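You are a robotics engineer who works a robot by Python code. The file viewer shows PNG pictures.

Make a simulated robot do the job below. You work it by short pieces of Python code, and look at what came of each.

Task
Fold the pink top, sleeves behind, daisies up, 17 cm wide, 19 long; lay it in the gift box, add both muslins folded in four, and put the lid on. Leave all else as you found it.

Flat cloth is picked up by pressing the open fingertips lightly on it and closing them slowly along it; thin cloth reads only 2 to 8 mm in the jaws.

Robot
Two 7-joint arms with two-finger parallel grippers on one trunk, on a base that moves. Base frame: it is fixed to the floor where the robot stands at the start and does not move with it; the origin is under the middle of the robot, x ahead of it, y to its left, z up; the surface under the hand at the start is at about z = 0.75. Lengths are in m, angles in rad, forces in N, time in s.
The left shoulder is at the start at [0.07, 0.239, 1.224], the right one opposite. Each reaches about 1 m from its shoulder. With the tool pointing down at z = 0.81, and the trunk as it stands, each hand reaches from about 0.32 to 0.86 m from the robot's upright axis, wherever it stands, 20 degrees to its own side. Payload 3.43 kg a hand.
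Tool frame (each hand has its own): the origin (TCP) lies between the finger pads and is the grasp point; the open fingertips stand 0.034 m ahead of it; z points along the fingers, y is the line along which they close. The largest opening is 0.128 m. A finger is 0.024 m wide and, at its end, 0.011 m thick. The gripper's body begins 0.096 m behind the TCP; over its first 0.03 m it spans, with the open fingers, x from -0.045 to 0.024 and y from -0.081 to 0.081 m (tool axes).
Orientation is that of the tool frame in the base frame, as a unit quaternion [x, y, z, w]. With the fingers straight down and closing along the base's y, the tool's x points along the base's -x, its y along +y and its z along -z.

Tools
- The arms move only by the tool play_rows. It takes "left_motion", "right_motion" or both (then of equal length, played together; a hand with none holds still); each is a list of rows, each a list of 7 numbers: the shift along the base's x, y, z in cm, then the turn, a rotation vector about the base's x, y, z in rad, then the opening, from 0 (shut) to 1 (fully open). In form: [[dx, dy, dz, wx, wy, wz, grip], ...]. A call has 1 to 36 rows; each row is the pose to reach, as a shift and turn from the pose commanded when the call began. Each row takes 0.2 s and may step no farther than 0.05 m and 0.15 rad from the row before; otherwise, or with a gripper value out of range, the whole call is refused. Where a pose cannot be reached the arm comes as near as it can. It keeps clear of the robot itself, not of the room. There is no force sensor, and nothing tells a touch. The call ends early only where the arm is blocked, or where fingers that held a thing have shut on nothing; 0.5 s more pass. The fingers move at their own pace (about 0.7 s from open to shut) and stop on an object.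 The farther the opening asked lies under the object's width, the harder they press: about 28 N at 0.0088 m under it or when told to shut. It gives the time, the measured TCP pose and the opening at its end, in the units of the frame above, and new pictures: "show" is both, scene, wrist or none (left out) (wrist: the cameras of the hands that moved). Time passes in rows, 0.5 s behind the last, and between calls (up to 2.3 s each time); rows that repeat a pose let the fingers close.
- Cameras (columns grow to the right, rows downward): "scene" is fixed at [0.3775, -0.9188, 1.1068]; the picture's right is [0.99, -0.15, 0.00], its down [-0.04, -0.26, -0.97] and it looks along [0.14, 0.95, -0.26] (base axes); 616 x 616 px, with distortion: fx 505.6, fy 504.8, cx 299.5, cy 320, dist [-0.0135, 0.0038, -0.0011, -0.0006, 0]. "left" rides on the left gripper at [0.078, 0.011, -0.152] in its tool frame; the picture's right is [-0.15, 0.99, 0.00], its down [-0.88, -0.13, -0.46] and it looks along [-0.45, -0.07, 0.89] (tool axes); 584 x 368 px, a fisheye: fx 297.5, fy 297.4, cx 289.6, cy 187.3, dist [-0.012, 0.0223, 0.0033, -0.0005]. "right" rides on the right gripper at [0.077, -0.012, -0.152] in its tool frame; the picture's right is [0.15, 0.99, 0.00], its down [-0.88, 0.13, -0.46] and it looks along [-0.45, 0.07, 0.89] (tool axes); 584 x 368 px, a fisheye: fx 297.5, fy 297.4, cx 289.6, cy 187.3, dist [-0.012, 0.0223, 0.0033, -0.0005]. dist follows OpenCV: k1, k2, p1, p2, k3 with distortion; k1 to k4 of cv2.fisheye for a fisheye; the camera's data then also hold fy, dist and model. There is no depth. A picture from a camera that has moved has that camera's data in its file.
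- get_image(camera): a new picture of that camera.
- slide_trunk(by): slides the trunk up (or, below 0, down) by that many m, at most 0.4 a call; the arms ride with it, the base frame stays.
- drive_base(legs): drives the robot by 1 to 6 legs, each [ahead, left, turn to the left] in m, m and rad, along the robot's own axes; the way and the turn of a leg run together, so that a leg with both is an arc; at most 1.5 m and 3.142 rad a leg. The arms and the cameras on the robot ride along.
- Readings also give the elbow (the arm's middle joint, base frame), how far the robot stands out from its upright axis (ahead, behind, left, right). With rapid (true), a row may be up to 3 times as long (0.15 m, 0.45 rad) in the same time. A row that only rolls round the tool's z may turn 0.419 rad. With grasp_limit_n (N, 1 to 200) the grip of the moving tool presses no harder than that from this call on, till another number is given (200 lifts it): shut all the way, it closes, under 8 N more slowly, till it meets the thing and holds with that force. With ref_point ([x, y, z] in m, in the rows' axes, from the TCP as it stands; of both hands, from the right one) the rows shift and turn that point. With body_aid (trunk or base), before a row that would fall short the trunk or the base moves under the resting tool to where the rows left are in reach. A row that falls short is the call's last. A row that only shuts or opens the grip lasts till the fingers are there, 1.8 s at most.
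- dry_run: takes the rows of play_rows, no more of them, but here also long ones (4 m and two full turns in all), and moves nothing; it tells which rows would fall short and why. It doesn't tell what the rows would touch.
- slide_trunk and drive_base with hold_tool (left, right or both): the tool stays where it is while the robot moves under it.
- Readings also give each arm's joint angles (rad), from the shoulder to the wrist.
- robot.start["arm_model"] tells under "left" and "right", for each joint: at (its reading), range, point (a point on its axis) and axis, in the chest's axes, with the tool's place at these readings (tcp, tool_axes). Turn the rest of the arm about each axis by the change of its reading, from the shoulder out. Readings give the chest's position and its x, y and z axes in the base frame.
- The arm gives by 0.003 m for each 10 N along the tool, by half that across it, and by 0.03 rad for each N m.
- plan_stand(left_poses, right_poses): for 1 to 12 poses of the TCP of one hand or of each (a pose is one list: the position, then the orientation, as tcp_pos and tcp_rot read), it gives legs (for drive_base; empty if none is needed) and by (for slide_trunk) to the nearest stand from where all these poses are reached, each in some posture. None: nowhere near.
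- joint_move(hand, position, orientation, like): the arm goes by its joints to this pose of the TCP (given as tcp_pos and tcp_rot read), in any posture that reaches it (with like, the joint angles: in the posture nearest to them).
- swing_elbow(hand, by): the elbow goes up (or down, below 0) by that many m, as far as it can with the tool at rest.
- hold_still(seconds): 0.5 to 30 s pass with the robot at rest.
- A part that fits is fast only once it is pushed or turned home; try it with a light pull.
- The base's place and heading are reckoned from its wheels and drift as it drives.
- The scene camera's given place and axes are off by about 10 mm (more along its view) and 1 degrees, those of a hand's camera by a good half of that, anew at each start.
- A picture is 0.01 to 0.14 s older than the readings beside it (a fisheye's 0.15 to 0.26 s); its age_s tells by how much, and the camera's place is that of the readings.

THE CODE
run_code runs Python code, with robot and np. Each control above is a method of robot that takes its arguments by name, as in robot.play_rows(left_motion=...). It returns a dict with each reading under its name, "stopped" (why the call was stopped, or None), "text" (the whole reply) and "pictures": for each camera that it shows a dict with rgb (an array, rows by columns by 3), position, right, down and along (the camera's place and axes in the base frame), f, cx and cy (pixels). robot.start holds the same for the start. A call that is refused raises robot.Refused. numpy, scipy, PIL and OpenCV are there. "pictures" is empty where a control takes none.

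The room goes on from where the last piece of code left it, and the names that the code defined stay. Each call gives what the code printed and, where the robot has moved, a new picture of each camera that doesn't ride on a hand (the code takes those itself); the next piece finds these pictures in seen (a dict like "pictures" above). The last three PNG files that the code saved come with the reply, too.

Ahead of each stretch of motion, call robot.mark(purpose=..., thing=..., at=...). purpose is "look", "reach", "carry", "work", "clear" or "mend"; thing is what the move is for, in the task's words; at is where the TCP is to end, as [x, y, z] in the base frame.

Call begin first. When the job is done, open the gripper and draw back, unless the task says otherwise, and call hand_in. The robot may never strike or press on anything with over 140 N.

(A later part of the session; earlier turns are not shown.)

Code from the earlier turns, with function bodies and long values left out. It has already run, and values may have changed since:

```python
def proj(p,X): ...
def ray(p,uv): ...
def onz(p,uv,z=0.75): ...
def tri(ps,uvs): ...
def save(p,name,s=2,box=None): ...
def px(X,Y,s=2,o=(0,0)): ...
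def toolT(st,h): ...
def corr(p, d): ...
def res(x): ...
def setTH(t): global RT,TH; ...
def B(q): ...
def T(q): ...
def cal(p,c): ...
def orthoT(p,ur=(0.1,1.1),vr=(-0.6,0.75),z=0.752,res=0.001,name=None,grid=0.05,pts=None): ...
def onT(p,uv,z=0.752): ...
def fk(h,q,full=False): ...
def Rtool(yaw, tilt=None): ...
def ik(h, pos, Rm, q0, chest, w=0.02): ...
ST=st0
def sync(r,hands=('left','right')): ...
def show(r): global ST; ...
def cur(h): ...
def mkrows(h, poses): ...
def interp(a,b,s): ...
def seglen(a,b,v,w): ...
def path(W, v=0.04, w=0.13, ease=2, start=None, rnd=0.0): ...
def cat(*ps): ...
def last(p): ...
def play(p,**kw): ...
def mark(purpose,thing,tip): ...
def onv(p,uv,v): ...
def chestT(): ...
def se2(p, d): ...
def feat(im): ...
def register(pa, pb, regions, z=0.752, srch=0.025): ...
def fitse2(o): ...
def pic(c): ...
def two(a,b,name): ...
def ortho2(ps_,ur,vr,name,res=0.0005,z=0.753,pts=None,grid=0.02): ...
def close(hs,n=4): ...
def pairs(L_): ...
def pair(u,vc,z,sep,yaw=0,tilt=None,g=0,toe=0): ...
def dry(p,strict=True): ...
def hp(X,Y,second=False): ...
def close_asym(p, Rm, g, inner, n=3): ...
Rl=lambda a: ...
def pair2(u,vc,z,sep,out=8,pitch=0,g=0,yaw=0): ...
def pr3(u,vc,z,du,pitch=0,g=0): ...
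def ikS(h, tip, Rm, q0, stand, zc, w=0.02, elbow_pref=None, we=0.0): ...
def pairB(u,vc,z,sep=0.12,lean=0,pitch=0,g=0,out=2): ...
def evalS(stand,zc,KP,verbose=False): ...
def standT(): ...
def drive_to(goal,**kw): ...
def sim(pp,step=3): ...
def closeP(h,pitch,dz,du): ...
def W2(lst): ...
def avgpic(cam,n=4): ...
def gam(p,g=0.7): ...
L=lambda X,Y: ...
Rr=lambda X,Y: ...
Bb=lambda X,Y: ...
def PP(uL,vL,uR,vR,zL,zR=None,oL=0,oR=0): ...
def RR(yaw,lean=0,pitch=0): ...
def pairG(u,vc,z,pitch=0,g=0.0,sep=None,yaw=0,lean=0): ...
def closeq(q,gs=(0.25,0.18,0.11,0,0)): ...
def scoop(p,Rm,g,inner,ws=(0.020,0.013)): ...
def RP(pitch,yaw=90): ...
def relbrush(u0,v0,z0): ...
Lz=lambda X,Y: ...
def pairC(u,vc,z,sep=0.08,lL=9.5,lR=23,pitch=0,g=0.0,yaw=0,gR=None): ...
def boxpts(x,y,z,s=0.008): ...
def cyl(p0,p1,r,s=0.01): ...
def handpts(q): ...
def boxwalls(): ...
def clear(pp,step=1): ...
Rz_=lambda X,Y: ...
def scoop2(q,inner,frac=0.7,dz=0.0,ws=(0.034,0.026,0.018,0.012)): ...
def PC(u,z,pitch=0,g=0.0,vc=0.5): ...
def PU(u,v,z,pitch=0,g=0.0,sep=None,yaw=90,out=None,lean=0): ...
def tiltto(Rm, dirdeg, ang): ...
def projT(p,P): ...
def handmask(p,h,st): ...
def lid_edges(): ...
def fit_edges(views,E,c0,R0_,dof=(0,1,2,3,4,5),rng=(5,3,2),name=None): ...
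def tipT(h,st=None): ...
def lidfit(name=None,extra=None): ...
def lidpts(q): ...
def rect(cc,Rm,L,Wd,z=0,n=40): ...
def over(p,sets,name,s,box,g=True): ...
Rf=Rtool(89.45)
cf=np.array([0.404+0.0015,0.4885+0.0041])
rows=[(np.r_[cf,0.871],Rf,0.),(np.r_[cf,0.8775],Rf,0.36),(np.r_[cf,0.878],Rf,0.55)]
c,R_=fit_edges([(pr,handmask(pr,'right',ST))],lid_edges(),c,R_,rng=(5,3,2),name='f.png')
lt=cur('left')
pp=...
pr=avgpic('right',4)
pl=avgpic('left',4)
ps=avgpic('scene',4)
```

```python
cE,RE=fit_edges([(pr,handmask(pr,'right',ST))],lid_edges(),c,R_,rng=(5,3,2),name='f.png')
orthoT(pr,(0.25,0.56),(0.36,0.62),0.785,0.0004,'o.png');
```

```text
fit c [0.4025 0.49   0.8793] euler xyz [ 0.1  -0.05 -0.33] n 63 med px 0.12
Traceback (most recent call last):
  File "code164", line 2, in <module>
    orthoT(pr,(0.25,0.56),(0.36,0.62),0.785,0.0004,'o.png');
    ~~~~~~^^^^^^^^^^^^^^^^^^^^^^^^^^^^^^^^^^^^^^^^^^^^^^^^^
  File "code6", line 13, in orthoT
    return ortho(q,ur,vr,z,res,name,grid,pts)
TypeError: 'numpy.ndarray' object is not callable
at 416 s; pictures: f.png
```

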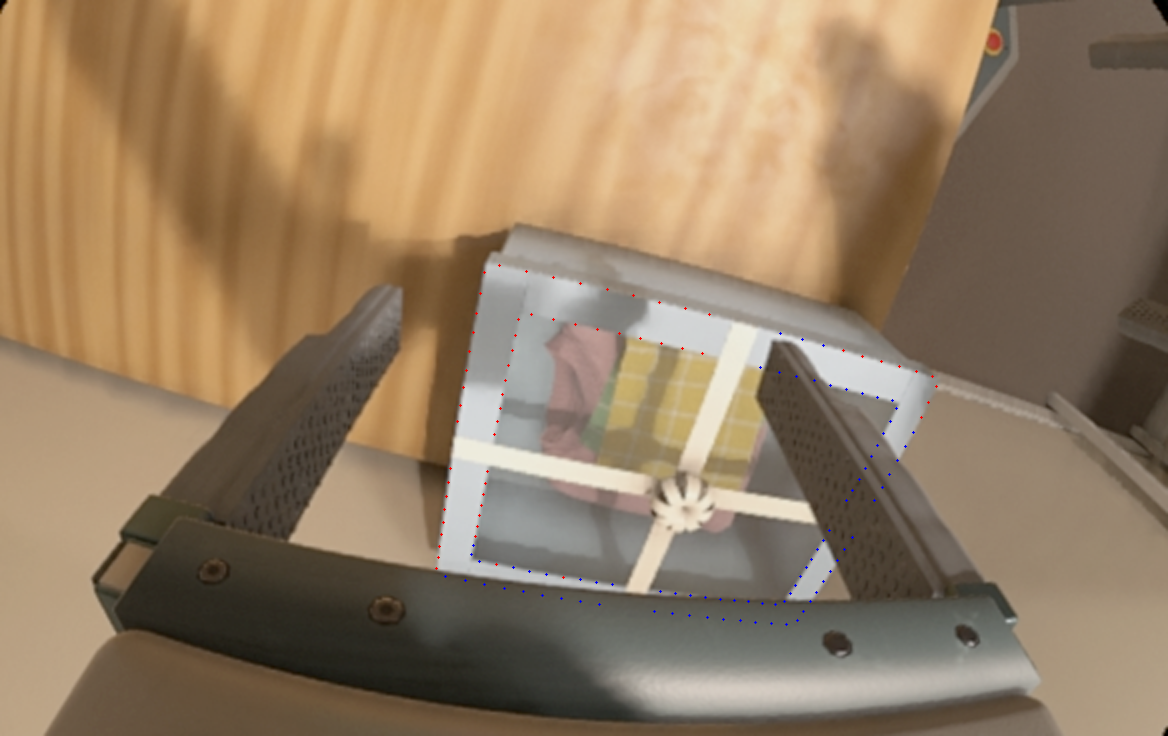

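Request:
hand_in()

```text
Handed in.
```

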